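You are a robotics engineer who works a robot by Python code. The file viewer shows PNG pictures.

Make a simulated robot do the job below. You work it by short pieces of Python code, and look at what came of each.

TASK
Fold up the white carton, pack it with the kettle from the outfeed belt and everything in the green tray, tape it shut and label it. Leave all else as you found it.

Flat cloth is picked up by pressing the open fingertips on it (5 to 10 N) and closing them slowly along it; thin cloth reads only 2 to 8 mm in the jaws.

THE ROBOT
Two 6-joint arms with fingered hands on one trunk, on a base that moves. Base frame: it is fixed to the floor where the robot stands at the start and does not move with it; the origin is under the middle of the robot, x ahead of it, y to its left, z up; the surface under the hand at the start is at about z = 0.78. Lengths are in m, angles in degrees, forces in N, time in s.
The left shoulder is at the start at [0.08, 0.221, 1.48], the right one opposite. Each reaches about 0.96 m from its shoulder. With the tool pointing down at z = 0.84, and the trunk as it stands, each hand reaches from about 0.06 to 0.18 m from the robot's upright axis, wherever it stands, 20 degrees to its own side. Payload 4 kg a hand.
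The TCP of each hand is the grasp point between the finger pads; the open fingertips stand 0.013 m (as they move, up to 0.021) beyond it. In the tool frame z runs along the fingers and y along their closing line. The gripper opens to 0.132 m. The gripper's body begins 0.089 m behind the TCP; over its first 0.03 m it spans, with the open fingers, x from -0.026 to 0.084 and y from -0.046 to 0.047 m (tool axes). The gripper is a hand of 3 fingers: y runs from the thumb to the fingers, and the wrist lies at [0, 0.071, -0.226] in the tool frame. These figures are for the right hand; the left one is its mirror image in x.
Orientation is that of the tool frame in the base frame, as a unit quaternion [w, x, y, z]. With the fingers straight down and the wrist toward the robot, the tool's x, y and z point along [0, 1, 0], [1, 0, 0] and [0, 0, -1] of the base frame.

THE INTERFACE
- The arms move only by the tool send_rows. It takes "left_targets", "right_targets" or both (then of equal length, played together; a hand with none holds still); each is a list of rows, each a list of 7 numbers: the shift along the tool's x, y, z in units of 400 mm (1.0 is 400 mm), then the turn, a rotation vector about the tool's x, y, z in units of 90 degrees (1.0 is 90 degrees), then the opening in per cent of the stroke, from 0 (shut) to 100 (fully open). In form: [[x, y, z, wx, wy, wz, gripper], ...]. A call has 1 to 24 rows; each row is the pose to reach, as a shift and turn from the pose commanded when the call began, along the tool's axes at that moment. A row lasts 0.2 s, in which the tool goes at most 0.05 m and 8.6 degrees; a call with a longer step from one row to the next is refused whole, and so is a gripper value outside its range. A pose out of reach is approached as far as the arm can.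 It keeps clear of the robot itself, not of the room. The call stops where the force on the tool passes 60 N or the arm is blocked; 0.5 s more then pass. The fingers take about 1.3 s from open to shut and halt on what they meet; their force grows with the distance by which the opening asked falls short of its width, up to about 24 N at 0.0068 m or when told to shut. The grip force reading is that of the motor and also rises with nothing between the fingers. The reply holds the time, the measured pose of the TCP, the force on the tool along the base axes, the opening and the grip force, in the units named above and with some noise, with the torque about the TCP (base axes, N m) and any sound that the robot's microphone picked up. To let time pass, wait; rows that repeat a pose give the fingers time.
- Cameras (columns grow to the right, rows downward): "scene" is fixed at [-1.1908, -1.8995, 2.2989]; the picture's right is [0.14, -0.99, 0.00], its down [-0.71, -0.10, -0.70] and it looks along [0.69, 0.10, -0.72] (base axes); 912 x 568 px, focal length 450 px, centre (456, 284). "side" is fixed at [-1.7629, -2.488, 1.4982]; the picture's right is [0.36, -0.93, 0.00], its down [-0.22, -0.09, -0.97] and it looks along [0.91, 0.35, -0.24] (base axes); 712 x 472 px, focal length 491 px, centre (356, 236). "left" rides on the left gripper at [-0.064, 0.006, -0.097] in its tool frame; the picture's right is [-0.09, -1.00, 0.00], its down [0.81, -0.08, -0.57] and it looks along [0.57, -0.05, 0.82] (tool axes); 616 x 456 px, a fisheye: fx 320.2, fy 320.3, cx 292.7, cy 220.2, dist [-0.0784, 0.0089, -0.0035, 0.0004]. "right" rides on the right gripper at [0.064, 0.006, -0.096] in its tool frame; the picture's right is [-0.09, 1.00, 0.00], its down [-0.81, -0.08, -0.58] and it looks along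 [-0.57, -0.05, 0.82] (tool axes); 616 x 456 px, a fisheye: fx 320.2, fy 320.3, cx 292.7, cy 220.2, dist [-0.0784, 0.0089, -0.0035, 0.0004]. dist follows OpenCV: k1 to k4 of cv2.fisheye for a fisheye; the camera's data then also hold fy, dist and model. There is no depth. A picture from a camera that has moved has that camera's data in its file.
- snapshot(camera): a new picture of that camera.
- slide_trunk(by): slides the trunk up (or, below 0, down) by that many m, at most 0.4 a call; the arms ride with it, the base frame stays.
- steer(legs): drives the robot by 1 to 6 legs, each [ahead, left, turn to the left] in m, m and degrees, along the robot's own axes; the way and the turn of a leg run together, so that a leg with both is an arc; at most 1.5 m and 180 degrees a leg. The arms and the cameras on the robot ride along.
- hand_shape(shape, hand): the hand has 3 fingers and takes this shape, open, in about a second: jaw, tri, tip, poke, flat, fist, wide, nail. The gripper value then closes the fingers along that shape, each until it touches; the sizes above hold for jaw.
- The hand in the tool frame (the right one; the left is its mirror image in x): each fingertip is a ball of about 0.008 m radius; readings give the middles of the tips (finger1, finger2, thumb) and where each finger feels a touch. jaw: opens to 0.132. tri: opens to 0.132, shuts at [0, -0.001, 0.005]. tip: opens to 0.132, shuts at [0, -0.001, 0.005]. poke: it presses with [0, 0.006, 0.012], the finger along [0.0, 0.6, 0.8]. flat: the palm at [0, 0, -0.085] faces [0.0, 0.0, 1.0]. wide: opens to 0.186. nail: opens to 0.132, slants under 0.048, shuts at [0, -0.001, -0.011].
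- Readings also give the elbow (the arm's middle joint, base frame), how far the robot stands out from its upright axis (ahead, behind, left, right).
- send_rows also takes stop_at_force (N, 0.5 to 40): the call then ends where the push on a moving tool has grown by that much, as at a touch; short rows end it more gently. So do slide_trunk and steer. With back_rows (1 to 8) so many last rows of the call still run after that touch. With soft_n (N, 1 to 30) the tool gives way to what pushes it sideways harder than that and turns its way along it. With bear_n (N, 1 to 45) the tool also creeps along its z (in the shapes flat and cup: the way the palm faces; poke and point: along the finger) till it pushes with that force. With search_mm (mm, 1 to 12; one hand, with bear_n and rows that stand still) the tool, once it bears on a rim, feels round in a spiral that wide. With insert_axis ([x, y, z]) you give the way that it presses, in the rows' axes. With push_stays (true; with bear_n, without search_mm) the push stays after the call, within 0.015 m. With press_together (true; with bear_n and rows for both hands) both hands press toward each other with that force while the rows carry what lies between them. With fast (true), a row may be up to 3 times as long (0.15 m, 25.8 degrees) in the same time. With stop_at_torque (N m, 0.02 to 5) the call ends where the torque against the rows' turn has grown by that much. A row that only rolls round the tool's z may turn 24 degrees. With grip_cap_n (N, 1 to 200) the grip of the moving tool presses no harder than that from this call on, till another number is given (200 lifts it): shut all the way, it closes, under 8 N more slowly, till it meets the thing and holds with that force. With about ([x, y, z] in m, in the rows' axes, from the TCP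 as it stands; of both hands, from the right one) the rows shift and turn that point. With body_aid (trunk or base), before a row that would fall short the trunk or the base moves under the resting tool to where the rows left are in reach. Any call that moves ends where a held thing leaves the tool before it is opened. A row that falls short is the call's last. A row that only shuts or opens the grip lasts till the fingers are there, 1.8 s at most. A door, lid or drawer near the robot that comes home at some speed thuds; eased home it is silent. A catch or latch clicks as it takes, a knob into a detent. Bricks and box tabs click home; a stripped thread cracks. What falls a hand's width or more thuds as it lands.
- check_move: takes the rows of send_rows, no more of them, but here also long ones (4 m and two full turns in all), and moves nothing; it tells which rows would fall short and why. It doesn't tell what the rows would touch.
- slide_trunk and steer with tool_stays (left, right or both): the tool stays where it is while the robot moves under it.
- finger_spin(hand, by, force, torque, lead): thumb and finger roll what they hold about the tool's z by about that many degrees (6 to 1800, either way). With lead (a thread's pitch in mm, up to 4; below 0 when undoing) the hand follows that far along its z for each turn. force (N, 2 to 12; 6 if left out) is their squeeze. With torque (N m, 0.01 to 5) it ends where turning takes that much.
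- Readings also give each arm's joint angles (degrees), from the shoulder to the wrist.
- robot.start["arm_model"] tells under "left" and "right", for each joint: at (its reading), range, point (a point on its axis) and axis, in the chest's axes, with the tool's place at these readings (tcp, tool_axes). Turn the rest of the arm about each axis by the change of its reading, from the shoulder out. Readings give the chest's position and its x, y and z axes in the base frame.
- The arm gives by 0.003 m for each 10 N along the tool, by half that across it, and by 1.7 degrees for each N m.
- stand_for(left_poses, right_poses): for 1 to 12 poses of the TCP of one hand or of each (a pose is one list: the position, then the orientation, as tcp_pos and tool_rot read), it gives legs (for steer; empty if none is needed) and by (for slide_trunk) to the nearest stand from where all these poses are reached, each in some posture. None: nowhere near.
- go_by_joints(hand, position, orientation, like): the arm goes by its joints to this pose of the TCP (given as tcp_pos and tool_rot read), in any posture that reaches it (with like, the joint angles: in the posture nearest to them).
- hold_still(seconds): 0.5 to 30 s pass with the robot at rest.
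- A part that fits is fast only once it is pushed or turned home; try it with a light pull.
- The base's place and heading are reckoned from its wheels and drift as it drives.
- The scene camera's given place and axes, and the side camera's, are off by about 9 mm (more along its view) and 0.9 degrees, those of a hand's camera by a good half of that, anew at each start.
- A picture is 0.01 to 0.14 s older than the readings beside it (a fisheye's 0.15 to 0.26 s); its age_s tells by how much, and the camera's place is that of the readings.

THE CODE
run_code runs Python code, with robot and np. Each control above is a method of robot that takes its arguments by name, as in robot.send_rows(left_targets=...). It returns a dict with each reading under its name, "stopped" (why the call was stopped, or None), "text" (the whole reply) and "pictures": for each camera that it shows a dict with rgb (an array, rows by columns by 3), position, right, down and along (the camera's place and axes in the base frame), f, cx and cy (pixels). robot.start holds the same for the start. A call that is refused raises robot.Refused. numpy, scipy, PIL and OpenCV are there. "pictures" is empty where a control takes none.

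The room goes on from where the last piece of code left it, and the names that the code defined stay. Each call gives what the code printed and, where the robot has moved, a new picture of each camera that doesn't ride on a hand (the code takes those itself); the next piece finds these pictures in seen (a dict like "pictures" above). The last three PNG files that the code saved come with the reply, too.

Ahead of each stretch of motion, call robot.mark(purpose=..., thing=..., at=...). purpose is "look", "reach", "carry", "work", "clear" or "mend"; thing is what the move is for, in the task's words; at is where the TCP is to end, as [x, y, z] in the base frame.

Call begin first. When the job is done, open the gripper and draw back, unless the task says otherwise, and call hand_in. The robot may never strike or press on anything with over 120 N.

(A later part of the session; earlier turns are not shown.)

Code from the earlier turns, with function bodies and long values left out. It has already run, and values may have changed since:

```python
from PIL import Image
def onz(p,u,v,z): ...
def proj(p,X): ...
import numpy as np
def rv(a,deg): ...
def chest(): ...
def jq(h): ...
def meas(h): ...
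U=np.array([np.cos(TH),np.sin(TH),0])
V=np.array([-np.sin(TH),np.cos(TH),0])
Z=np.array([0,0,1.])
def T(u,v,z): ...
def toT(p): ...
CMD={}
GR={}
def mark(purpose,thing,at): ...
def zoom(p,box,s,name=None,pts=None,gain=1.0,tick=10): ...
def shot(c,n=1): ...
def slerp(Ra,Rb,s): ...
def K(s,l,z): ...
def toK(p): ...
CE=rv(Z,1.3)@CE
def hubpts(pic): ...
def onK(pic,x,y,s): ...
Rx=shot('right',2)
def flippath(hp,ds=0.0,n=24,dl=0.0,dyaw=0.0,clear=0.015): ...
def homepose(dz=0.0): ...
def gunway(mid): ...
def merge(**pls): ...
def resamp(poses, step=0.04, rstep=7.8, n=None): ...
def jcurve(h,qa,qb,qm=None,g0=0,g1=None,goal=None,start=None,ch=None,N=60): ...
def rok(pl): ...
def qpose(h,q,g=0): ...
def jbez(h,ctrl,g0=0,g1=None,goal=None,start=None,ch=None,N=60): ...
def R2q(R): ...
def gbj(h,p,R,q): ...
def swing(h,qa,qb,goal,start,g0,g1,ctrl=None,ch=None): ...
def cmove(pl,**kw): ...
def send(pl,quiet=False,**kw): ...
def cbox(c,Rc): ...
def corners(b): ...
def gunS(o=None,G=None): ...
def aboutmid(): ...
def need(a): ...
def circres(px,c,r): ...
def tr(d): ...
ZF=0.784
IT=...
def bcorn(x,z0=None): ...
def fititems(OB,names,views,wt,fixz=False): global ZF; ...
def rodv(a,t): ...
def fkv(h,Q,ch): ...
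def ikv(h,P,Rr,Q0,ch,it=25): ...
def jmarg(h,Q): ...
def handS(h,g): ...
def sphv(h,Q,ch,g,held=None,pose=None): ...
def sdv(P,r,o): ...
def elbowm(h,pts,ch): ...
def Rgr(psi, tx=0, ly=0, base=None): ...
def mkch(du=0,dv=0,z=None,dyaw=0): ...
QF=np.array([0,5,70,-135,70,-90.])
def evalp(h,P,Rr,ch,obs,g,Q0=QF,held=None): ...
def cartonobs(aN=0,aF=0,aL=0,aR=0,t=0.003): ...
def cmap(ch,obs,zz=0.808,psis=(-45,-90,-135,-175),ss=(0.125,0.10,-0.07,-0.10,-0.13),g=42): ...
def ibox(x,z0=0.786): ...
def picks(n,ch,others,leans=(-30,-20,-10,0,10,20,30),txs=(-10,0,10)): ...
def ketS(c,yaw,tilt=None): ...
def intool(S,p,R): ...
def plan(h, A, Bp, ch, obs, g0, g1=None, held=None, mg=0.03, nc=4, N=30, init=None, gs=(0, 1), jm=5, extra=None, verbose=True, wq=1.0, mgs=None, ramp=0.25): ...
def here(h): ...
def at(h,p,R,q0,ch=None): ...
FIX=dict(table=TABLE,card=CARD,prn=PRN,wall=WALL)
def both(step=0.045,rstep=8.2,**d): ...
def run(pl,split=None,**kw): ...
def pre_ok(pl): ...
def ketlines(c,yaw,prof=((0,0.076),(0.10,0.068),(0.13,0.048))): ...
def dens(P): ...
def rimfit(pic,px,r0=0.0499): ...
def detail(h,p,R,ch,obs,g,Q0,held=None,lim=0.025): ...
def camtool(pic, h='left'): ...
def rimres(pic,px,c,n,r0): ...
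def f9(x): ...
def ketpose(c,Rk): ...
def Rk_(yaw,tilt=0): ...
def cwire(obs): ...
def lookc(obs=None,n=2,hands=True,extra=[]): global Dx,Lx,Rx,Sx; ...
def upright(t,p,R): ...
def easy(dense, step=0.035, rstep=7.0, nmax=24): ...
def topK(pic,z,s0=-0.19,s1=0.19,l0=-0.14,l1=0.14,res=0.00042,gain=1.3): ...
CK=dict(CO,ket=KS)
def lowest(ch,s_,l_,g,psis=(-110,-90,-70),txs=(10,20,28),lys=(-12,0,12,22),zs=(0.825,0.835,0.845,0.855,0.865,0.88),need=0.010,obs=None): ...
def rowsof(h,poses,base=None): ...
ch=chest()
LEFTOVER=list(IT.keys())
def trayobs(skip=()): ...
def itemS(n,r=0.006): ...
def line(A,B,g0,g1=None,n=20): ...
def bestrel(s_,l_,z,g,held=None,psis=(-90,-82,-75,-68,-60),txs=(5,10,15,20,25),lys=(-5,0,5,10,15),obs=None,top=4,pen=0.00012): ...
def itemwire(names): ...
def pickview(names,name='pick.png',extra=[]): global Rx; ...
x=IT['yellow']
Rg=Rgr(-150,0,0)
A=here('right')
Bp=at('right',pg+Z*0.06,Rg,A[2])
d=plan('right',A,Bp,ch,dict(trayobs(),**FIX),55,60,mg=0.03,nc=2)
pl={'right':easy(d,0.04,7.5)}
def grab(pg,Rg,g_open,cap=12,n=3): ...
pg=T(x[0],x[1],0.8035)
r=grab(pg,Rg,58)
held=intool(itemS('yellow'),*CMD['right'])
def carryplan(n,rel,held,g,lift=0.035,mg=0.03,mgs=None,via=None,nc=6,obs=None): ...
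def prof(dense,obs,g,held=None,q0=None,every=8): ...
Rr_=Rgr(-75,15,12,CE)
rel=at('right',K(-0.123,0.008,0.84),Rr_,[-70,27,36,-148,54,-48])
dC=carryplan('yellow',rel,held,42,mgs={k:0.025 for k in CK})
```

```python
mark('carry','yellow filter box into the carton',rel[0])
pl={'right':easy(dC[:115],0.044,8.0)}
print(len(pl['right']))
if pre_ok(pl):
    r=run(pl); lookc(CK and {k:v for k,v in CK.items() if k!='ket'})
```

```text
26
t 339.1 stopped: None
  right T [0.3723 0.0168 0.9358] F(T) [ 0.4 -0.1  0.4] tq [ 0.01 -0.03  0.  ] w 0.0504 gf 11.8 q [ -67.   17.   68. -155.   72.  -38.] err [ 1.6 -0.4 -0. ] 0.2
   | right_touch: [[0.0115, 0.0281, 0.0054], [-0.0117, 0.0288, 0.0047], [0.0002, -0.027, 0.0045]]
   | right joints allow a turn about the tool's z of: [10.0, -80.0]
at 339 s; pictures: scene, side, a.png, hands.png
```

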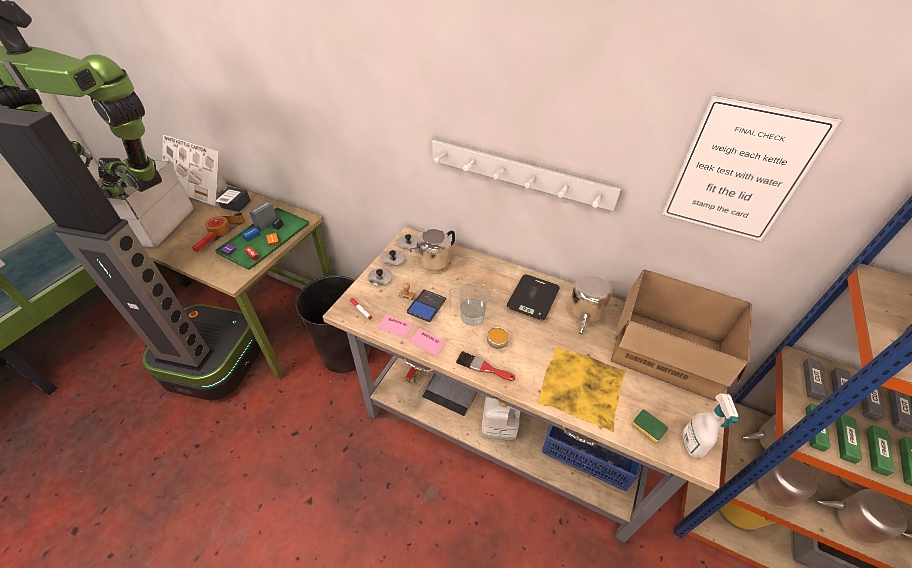

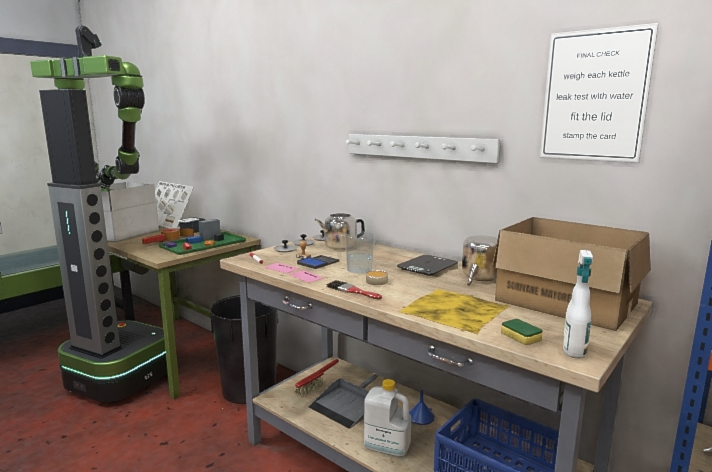

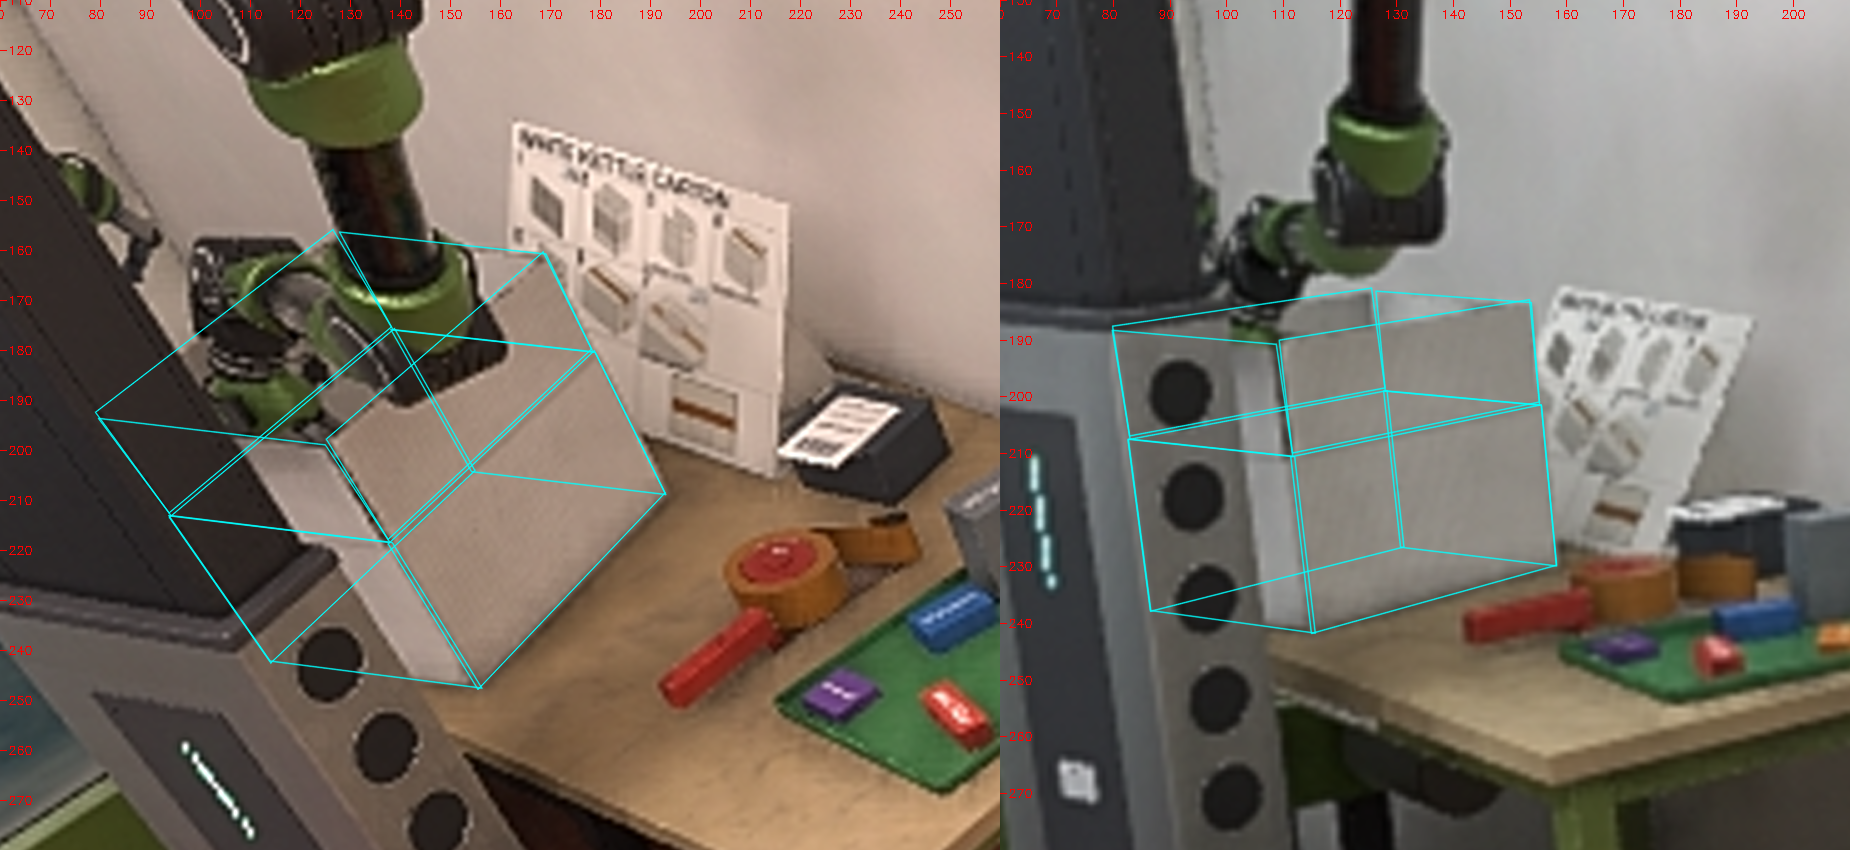

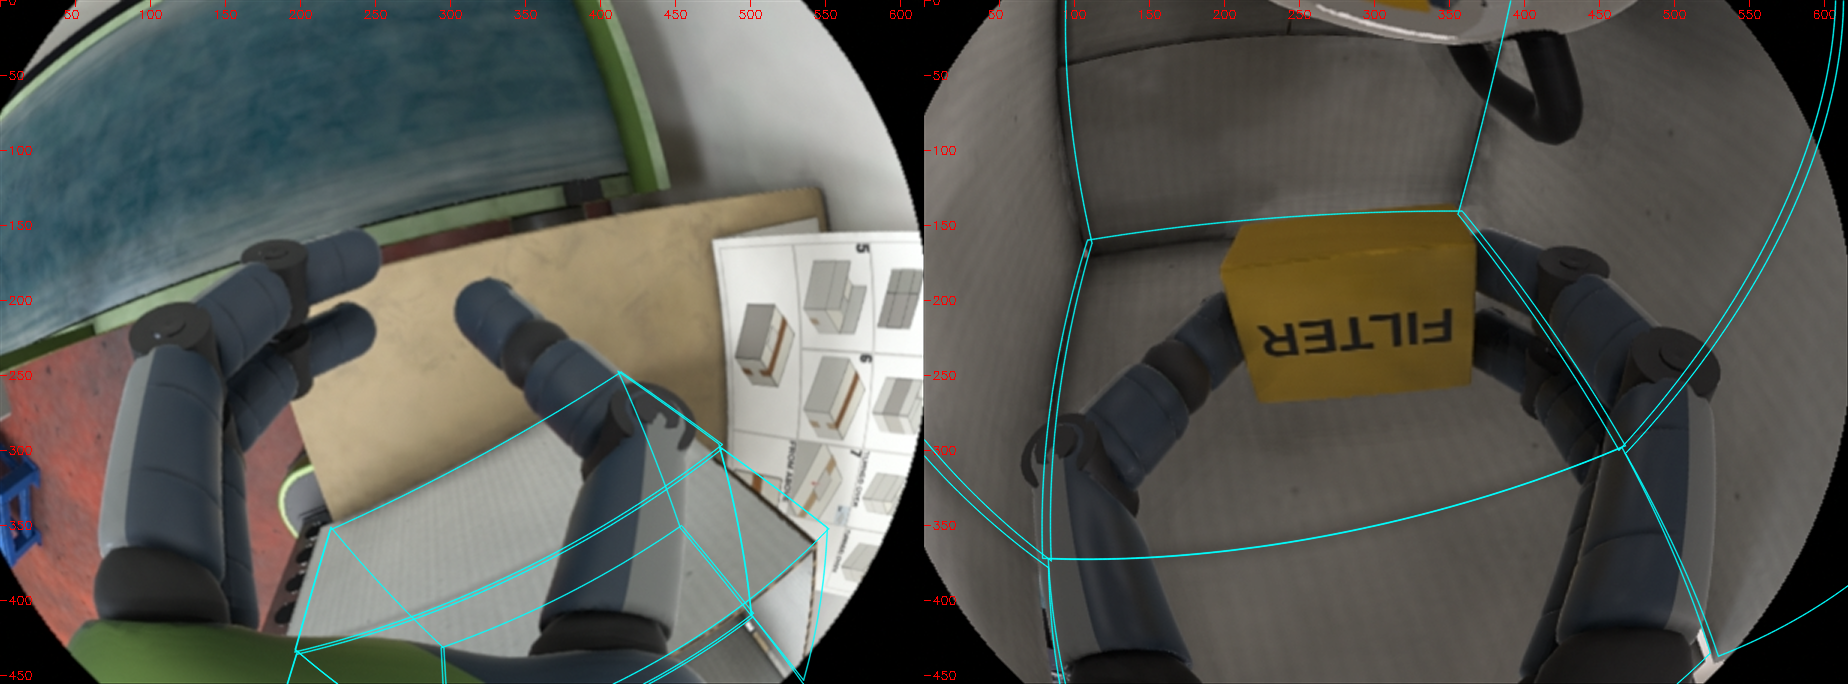

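```python
fl=np.array([K(-0.163,0.113,0.79),K(-0.163,-0.113,0.79),K(0.1,-0.113,0.79),K(0.1,0.113,0.79),K(-0.163,0.113,0.79)])
zoom(Rx,(60,0,460,260),3.5,'a.png',pts=[fl],gain=2.0,tick=20)
for uv in [(108,169),(150,163),(200,159),(89,45),(200,26),(365,135)]:
    print(uv,np.round(toK(onz(Rx,*uv,0.79)),4))
```

```text
(108, 169) [-0.1673  0.1163  0.79  ]
(150, 163) [-0.1675  0.077   0.79  ]
(200, 159) [-0.1693  0.0336  0.79  ]
(89, 45) [-0.0564  0.1159  0.79  ]
(200, 26) [-0.0555  0.0336  0.79  ]
(365, 135) [-0.1522 -0.1158  0.79  ]
at 339 s; pictures: a.png
```

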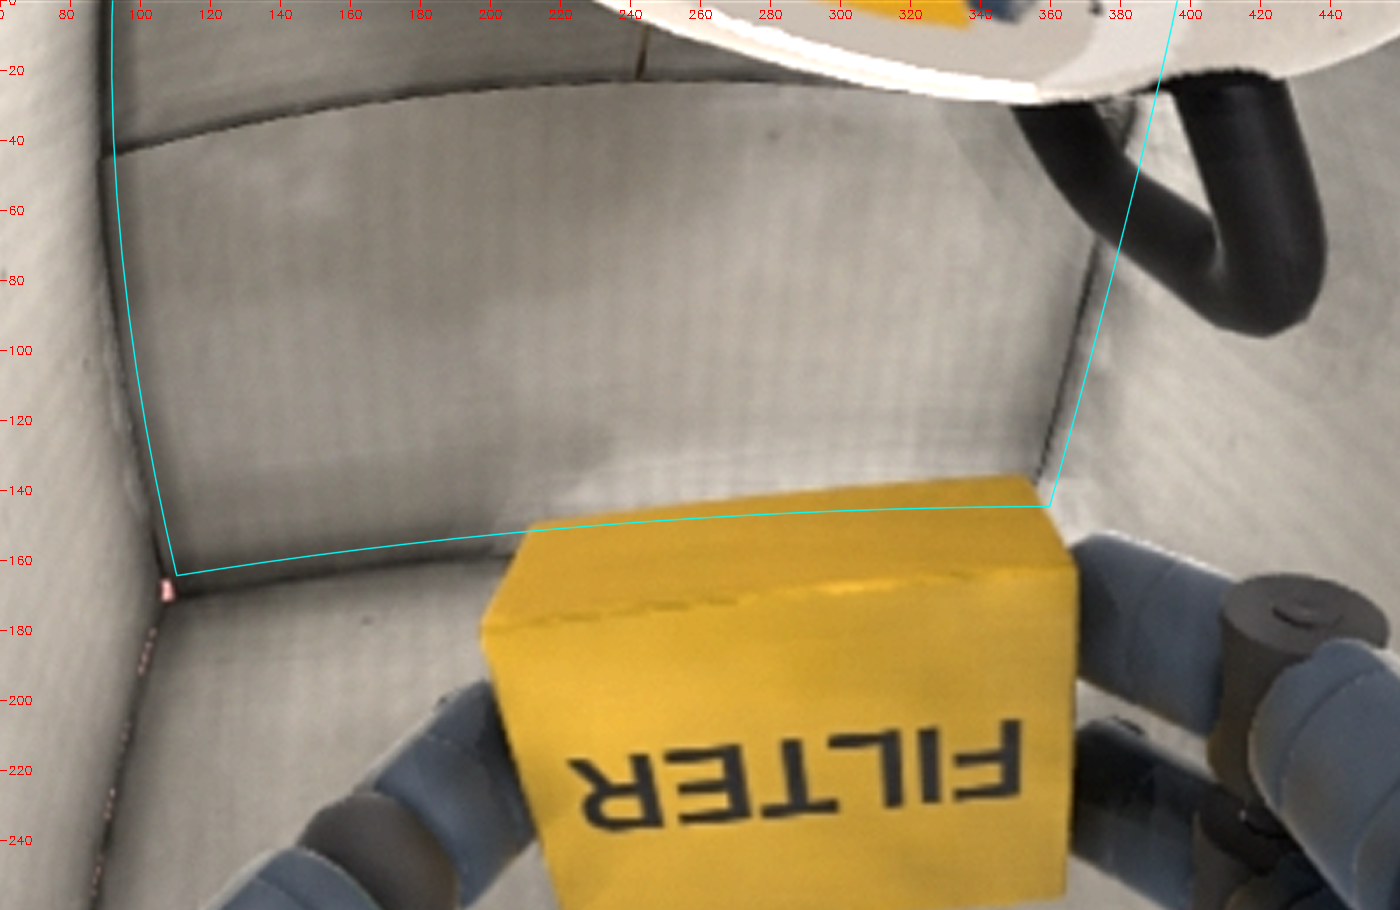

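```python
r=send({'right':easy(dC[114:124],0.03,7)},quiet=True)
if not r['bad']:
    r=send({'right':resamp(dC[123:],0.012,5)},stop_at_force=4)
    print(r['text'][-900:] if r['bad'] else '', r['chest position'])
    lookc()
```

```text
t 342.3 stopped: None
  right T [0.3469 0.0147 0.8392] F(T) [-0.2  0.8  0.2] tq [-0.01 -0.01 -0.01] w 0.0504 gf 11.9 q [ -71.   24.   40. -151.   53.  -47.] err [ 0.7 -0.3 -0.8] 0.3
   | right_touch: [[0.0122, 0.0276, 0.0047], [-0.0119, 0.0283, 0.0048], [0.0003, -0.0268, 0.0037]]
   | right joints allow a turn about the tool's z of: [10.0, -20.0]
 [0.1344, -0.2863, 1.5822]
at 342 s; pictures: scene, side, a.png, hands.png
```

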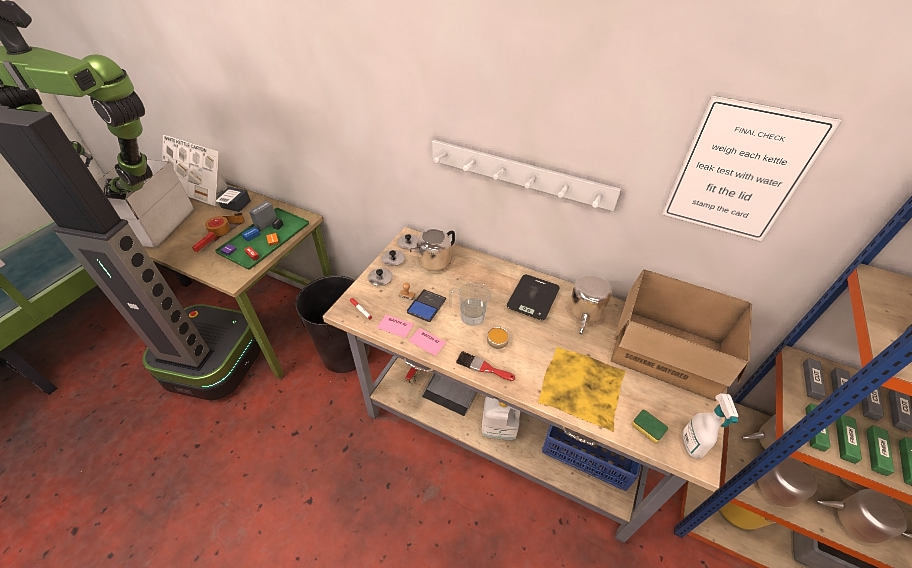

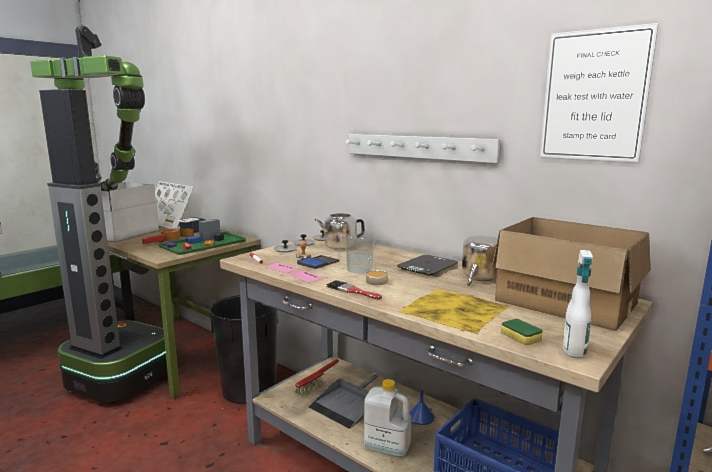

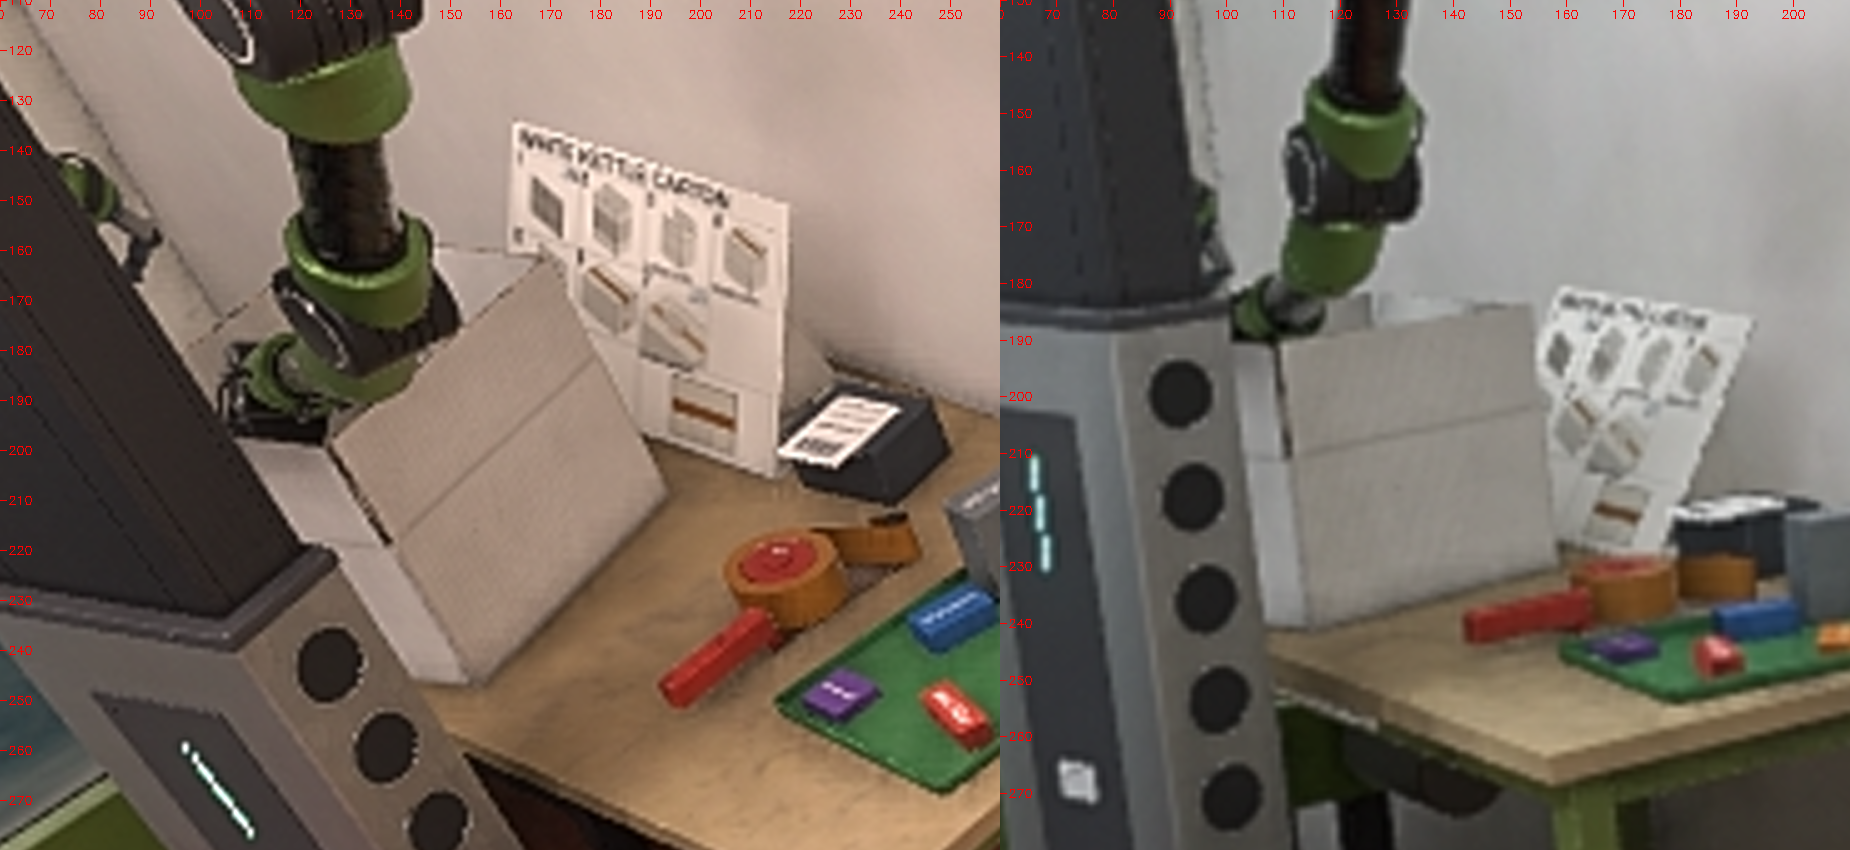

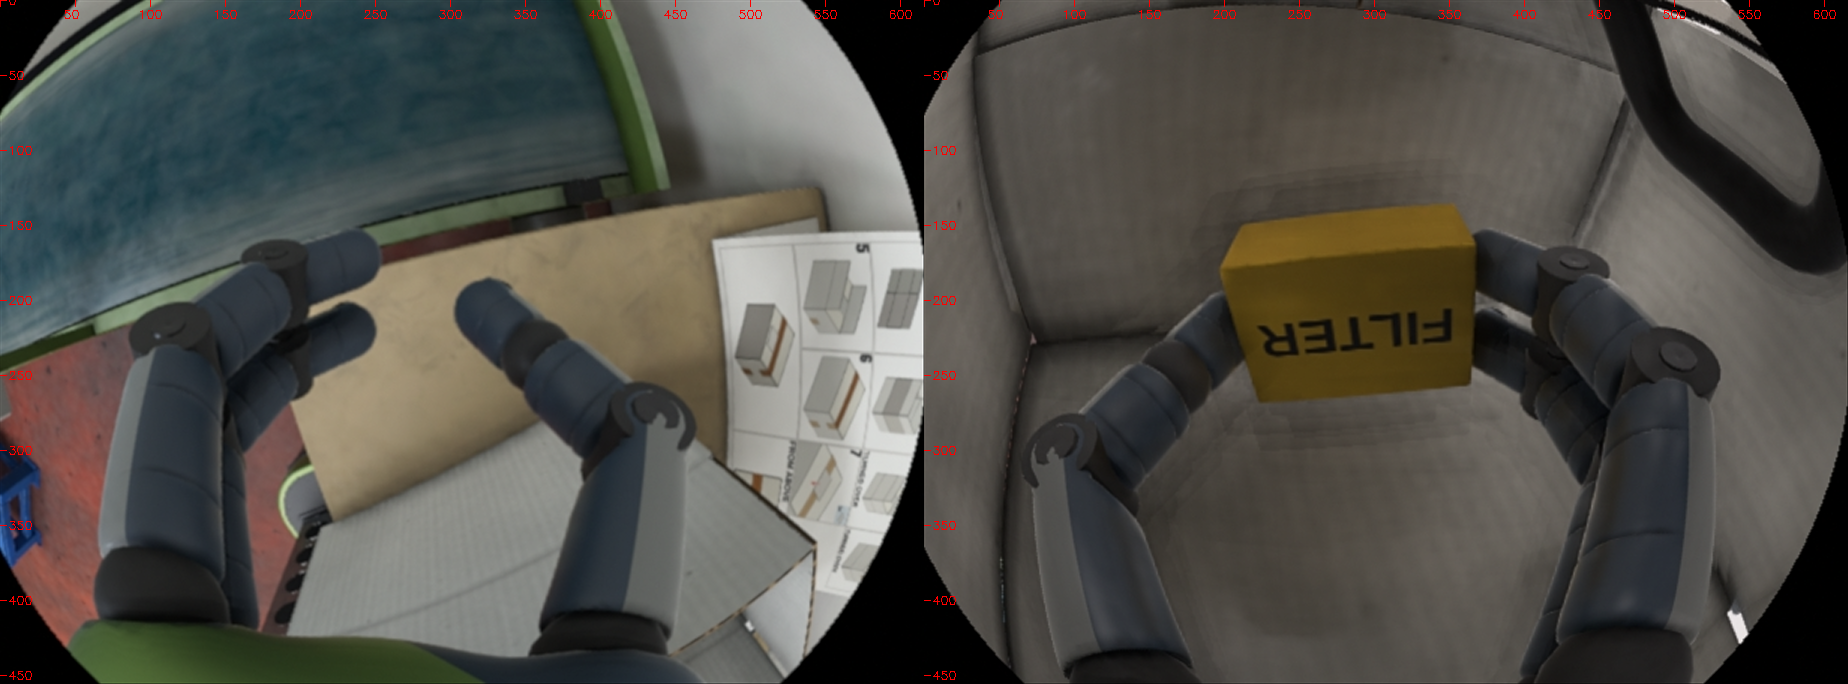

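```python
def letgo(g,n=2):
    p,R=CMD['right']; r=send({'right':[(p,R,g)]*n}); print('heard',r.get('heard')); return r
r=letgo(50,1)
Rx=shot('right',2)
def inview(name='a.png',z=0.80,pts=None):
    a=zoom(Rx,(0,0,616,456),1.9,gain=1.8,tick=50,pts=pts); b=topK(Rx,z,s0=-0.2,s1=0.05,res=0.00042,gain=1.8)
    H=max(a.shape[0],b.shape[0]); pad=lambda x:np.pad(x,((0,H-x.shape[0]),(0,0),(0,0))); Image.fromarray(np.hstack([pad(a),pad(b)])).save(name)
inview(z=0.815)
x=IT['red']; Rg=Rgr(x[2]-180,0,0); pg=T(x[0],x[1],0.805)
print(detail('right',pg,Rg,chest(),dict(trayobs(['red']),**FIX),80,QF))
```

```text
t 343.5 stopped: None
  right T [0.3471 0.0149 0.8392] F(T) [ 0.2 -0.8  0.6] tq [0.03 0.02 0.01] w 0.0646 gf 0.2 q [ -71.   24.   40. -151.   53.  -47.] err [ 0.9 -0.1 -0.8] 0.3
   | left_mean force: [-0.15, -0.08, -0.04]
   | right_mean force: [-0.06, 0.12, -0.09]
   | right joints allow a turn about the tool's z of: [10.0, -20.0]
heard None
({'table': (0.012, 0)}, [68.0, -12.0, 77.0, -149.0, 92.0, -133.0], 0.0)
at 344 s; pictures: scene, side, a.png
```

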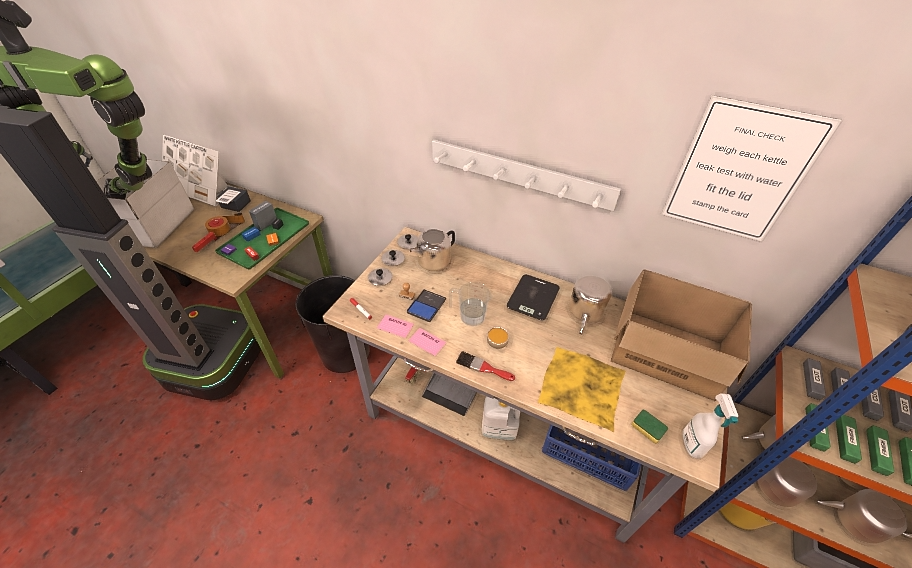

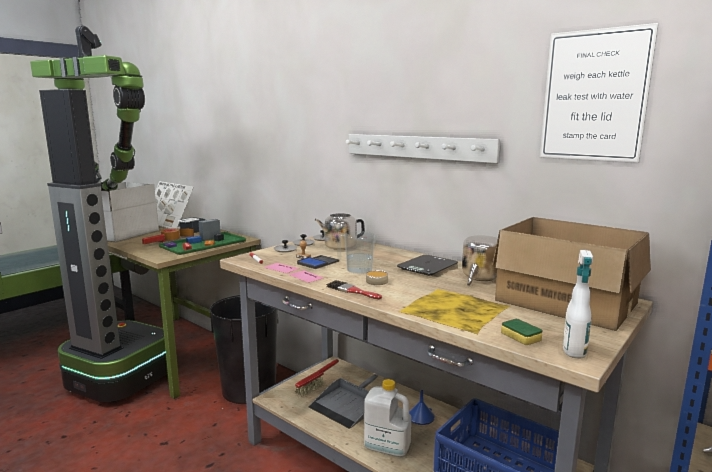

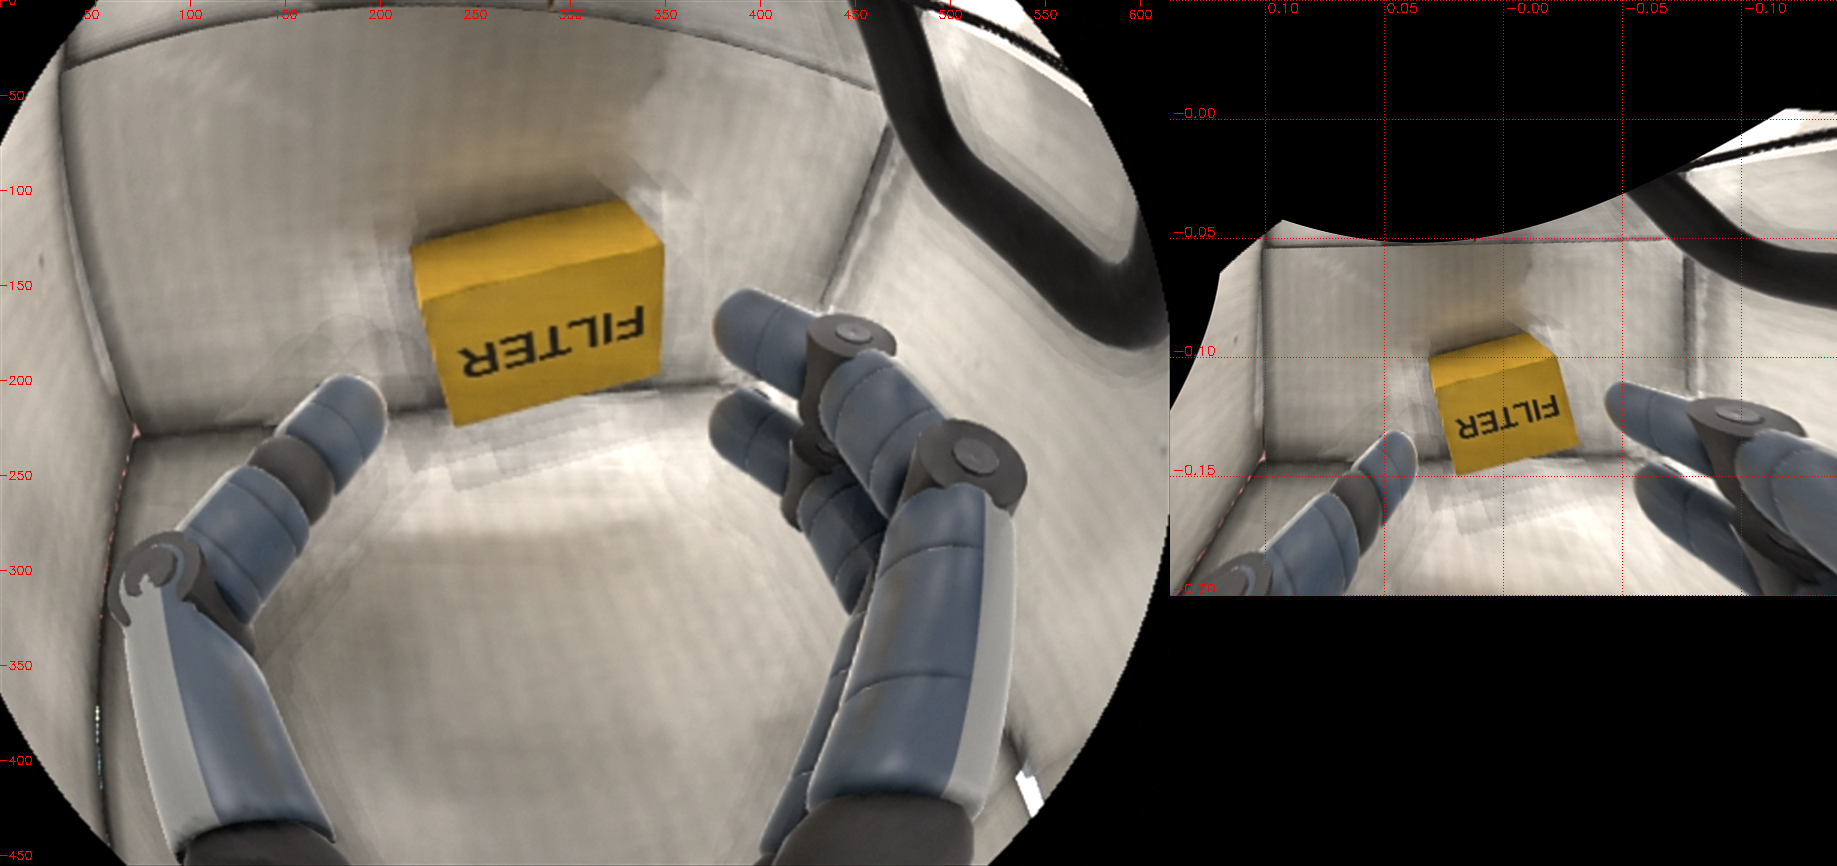

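```python
def kbox(s,l,yaw,L,W,H,z0=0.792):
    e=rv(Z,yaw)@CE; return (K(s,l,z0+H/2),np.stack([e,np.cross(Z,e),Z],1),np.array([L,W,H])/2)
INB={'iY':kbox(-0.124,0.001,-76,0.054,0.039,0.024)}
def reachplan(n,pg,Rg,g1,q0=QF,up=0.045,nc=6,mg=0.03,via=None):
    ch=chest(); A=here('right'); G=at('right',pg,Rg,q0); G1=at('right',pg+Z*up,Rg,G[2])
    O=dict(trayobs(),**FIX,**CK)
    if via is None:
        via=[at('right',A[0]*[1,1,0]+Z*1.13,A[1],A[2])[2],at('right',A[0]*[1,1,0]*0.4+pg*[1,1,0]*0.6+Z*1.10,slerp(A[1],Rg,0.6),A[2]*0.4+G[2]*0.6)[2]]
    d=plan('right',A,G1,ch,O,GR['right'],g1,mg=mg,nc=nc,N=44,init=via,mgs={k:0.025 for k in CK},ramp=0.15,gs=(0.5,0.85))
    return d+line(G1,G,g1,g1,8)[1:]
heldR=intool(itemS('red'),pg,Rg)
for s_,l_,z in ((-0.082,0.012,0.835),(-0.082,0.005,0.835),(-0.082,0.012,0.84),(-0.082,0.012,0.83)):
    print(s_,l_,z,bestrel(s_,l_,z,72,held=heldR,top=2))
dR=reachplan('red',pg,Rg,80)
prof(dR,dict(CK,**trayobs()),60,every=12)
```

```text
-0.082 0.012 0.835 [((-75, 15, 5), 0.007, [-69.0, 26.0, 37.0, -154.0, 48.0, -52.0]), ((-60, 20, 0), 0.007, [-73.0, 26.0, 36.0, -160.0, 51.0, -62.0])]
-0.082 0.005 0.835 [((-60, 20, 0), 0.006, [-72.0, 24.0, 39.0, -160.0, 52.0, -61.0]), ((-60, 15, 5), 0.004, [-69.0, 25.0, 38.0, -152.0, 54.0, -67.0])]
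-0.082 0.012 0.84 [((-75, 15, 5), 0.009, [-69.0, 25.0, 40.0, -155.0, 50.0, -51.0]), ((-68, 15, 5), 0.009, [-69.0, 25.0, 38.0, -153.0, 52.0, -58.0])]
-0.082 0.012 0.83 [((-60, 15, 0), 0.006, [-71.0, 23.0, 40.0, -154.0, 50.0, -67.0]), ((-68, 15, 0), 0.005, [-71.0, 23.0, 40.0, -156.0, 48.0, -58.0])]
  !! ik right [0.] [[ -13.  -39.  146. -149.   94.  -58.]]
 plan right rows 22 len 0.95 jm [36. 48.  6. 10.  7. 43.] elb 0.002 {'cN': 0.038, 'cL': 0.029, 'fN': 0.04, 'fL': 0.03, 'fR': 0.024, 'ket': 0.044} cost 0.15
0 K [-0.123  0.008  0.84 ] [ -71.   24.   39. -151.   52.  -48.] {'cN': (0.016, 4), 'cL': (0.021, 4), 'fN': (0.024, 21), 'fR': (0.011, 34), 'ket': (0.019, 24)}
12 K [-0.101 -0.     0.929] [ -67.   19.   63. -153.   73.  -41.] {}
24 K [-0.084 -0.008  1.023] [ -65.   16.   84. -154.   87.  -35.] {}
36 K [-0.071 -0.045  1.098] [ -60.   12.  102. -153.   98.  -32.] {'fR': (0.021, 7)}
48 K [-0.057 -0.115  1.128] [ -52.    5.  117. -149.  104.  -33.] {}
60 K [-0.049 -0.207  1.108] [ -39.   -6.  124. -146.  105.  -40.] {}
72 K [-0.049 -0.301  1.065] [ -22.  -15.  124. -143.  105.  -52.] {}
84 K [-0.051 -0.389  1.011] [  -1.  -18.  118. -144.  107.  -68.] {}
96 K [-0.064 -0.475  0.954] [  21.  -17.  107. -145.  108.  -86.] {}
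108 K [-0.092 -0.552  0.899] [  44.  -15.   96. -148.  106. -106.] {}
120 K [-0.136 -0.617  0.85 ] [  68.  -15.   88. -149.   99. -129.] {}
128 K [-0.136 -0.617  0.805] [  68.  -12.   77. -149.   92. -133.] {'red': (-0.002, 0)}
at 344 s; pictures: none, as the robot has not moved
```

```python
def doreach(n,d,thing,pg,cap=12,look=True):
    rows=easy(d,0.044,8.0); pl={'right':rows}
    if not pre_ok(pl): return None
    mark('reach',thing,pg); r=run(pl)
    if look: pickview(LEFTOVER)
    return r
r=doreach('red',dR,'red polish box in the green tray',pg)
```

```text
t 349.6 stopped: None
  right T [ 0.4812 -0.5948  0.8114] F(T) [ 0.8  3.  14.4] tq [-0.81  0.46 -0.01] w 0.1046 gf 0.0 q [  67.  -13.   79. -150.   91. -132.] err [0.6 0.5 6.4] 1.8
   | right_touch: [[0.0126, 0.0607, 0.0108], [-0.0107, 0.066, 0.0134], -]
   | right joints allow a turn about the tool's z of: [100.0, -30.0]
at 350 s; pictures: scene, side, pick.png
```

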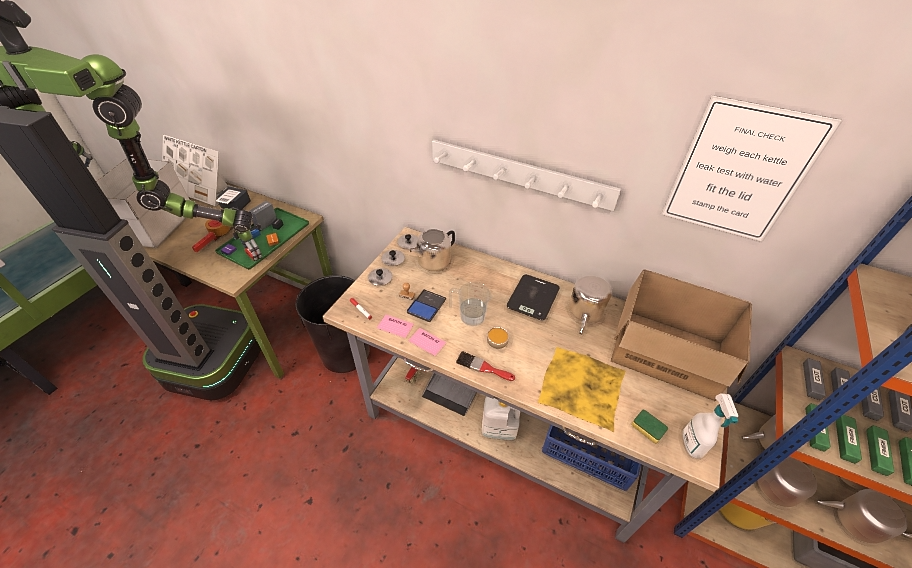

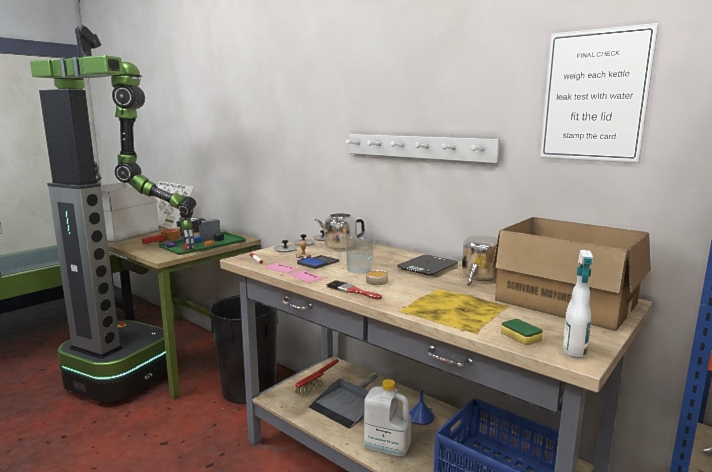

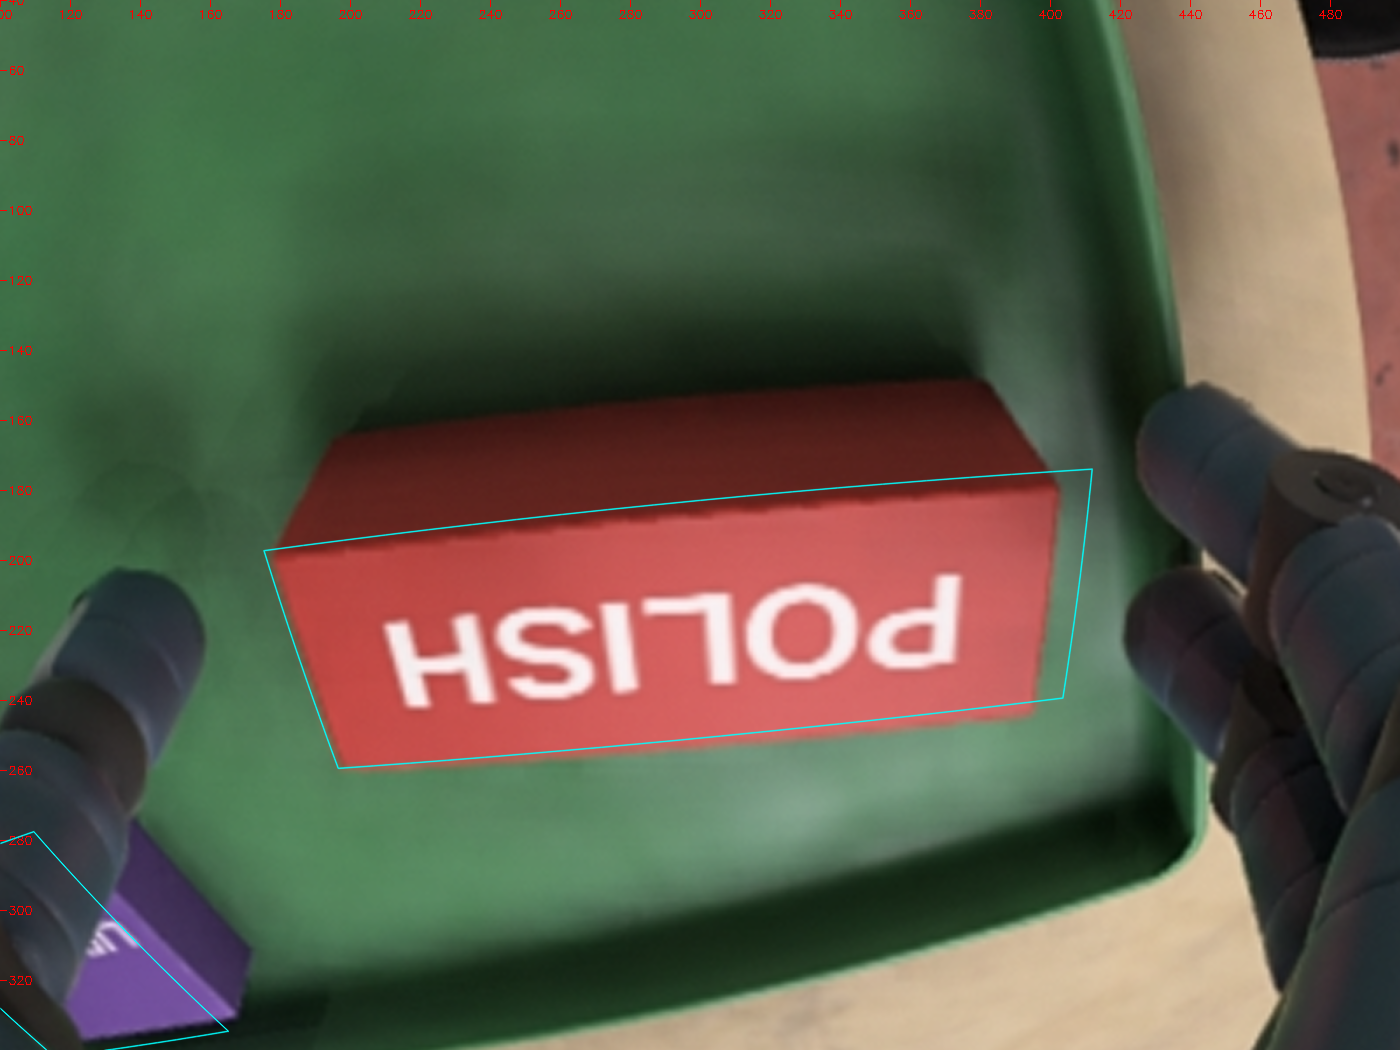

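```python
RpR=Rx
pm,Rm=meas('right')
for zt_ in (0.806,0.808,0.810,0.813):
    P=np.array([onz(Rx,*uv,zt_) for uv in [(179,199),(402,179),(395,244),(197,259)]]); L_=(P-pm)@Rm
    # floor height from the vertical edges
    zs=[]
    for top,uv in ((P[0],(196,164)),(P[1],(381,148))):
        zz_=np.linspace(0.77,0.80,301); e=[np.linalg.norm(proj(Rx,top*[1,1,0]+Z*z)-uv) for z in zz_]; zs.append(zz_[int(np.argmin(e))])
    print(zt_,L_.round(4).tolist(),np.round(zs,4),np.round(toT(P.mean(0)),4))
for uv in [(411,0),(427,80),(436,140),(443,270),(430,288),(300,322),(190,338)]:
    p=onz(Rx,*uv,0.797); print(uv,np.round(toT(p),4),((p-pm)@Rm).round(4))
```

```text
0.806 [[0.0089, -0.0431, 0.0041], [0.008, 0.0412, 0.0067], [-0.0237, 0.0415, 0.0067], [-0.0215, -0.044, 0.004]] [0.7753 0.7764] [ 0.4749 -0.5915  0.806 ]
0.808 [[0.01, -0.0421, 0.0021], [0.0092, 0.0405, 0.0047], [-0.0219, 0.0407, 0.0046], [-0.0198, -0.0431, 0.002]] [0.7779 0.779 ] [ 0.4762 -0.592   0.808 ]
0.81 [[0.0111, -0.0412, 0.0001], [0.0103, 0.0397, 0.0026], [-0.0201, 0.04, 0.0026], [-0.0181, -0.0421, 0.0001]] [0.7805 0.7816] [ 0.4775 -0.5926  0.81  ]
0.813 [[0.0128, -0.0398, -0.0028], [0.012, 0.0386, -0.0004], [-0.0175, 0.0389, -0.0004], [-0.0155, -0.0407, -0.0029]] [0.7845 0.7855] [ 0.4795 -0.5934  0.813 ]
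(411, 0) [ 0.5356 -0.6669  0.797 ] [0.0765 0.0477 0.016 ]
(427, 80) [ 0.5041 -0.6609  0.797 ] [0.0448 0.0531 0.0161]
(436, 140) [ 0.4789 -0.6572  0.797 ] [0.02   0.0587 0.0163]
(443, 270) [ 0.4021 -0.6477  0.797 ] [-0.0553  0.077   0.0167]
(430, 288) [ 0.3913 -0.6381  0.797 ] [-0.0687  0.0718  0.0165]
(300, 322) [ 0.4042 -0.5621  0.797 ] [-0.0836 -0.0039  0.0142]
(190, 338) [ 0.4177 -0.4913  0.797 ] [-0.0961 -0.0747  0.0119]
at 350 s; pictures: none, as the robot has not moved
```

```python
IT['red']=[0.4795,-0.5934,69.0,0.079,0.029,0.028]
ZF=0.785
def ibox(x,z0=0.785):
    a=np.radians(x[2]); e=U*np.cos(a)+V*np.sin(a); return (T(x[0],x[1],0.785+x[5]/2),np.stack([e,np.cross(Z,e),Z],1),np.array(x[3:6])/2)
for n in ('orange','blue','purple','black','lid','yellow'): IT[n][5]+=0.0045
p1=T(0.4795,-0.5935,0.8115); p2=T(0.4795,-0.5935,0.810)
r=send({'right':[(p1,Rg,80),(p1,Rg,70),(p2,Rg,66),(p2,Rg,0)]},grip_cap_n=12)
print(r['right_grip_width'],r['right_grip_force'],r.get('right_touch'))
pickview(LEFTOVER)
```

```text
t 351.7 stopped: None
  right T [ 0.4807 -0.5954  0.8118] F(T) [-1.5 -1.3  4.1] tq [-0.21  0.12 -0.12] w 0.0743 gf 12.0 q [  68.  -13.   80. -149.   92. -132.] err [ 1.2 -1.9  1.8] 0.8
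   | right_touch: [[0.0079, 0.0531, 0.0125], [-0.0098, 0.0489, 0.0067], [-0.0001, -0.0341, 0.003]]
   | right joints allow a turn about the tool's z of: [100.0, -30.0]
0.0743 12.0 [[0.0079, 0.0531, 0.0125], [-0.0098, 0.0489, 0.0067], [-0.0001, -0.0341, 0.003]]
at 352 s; pictures: scene, side, pick.png
```

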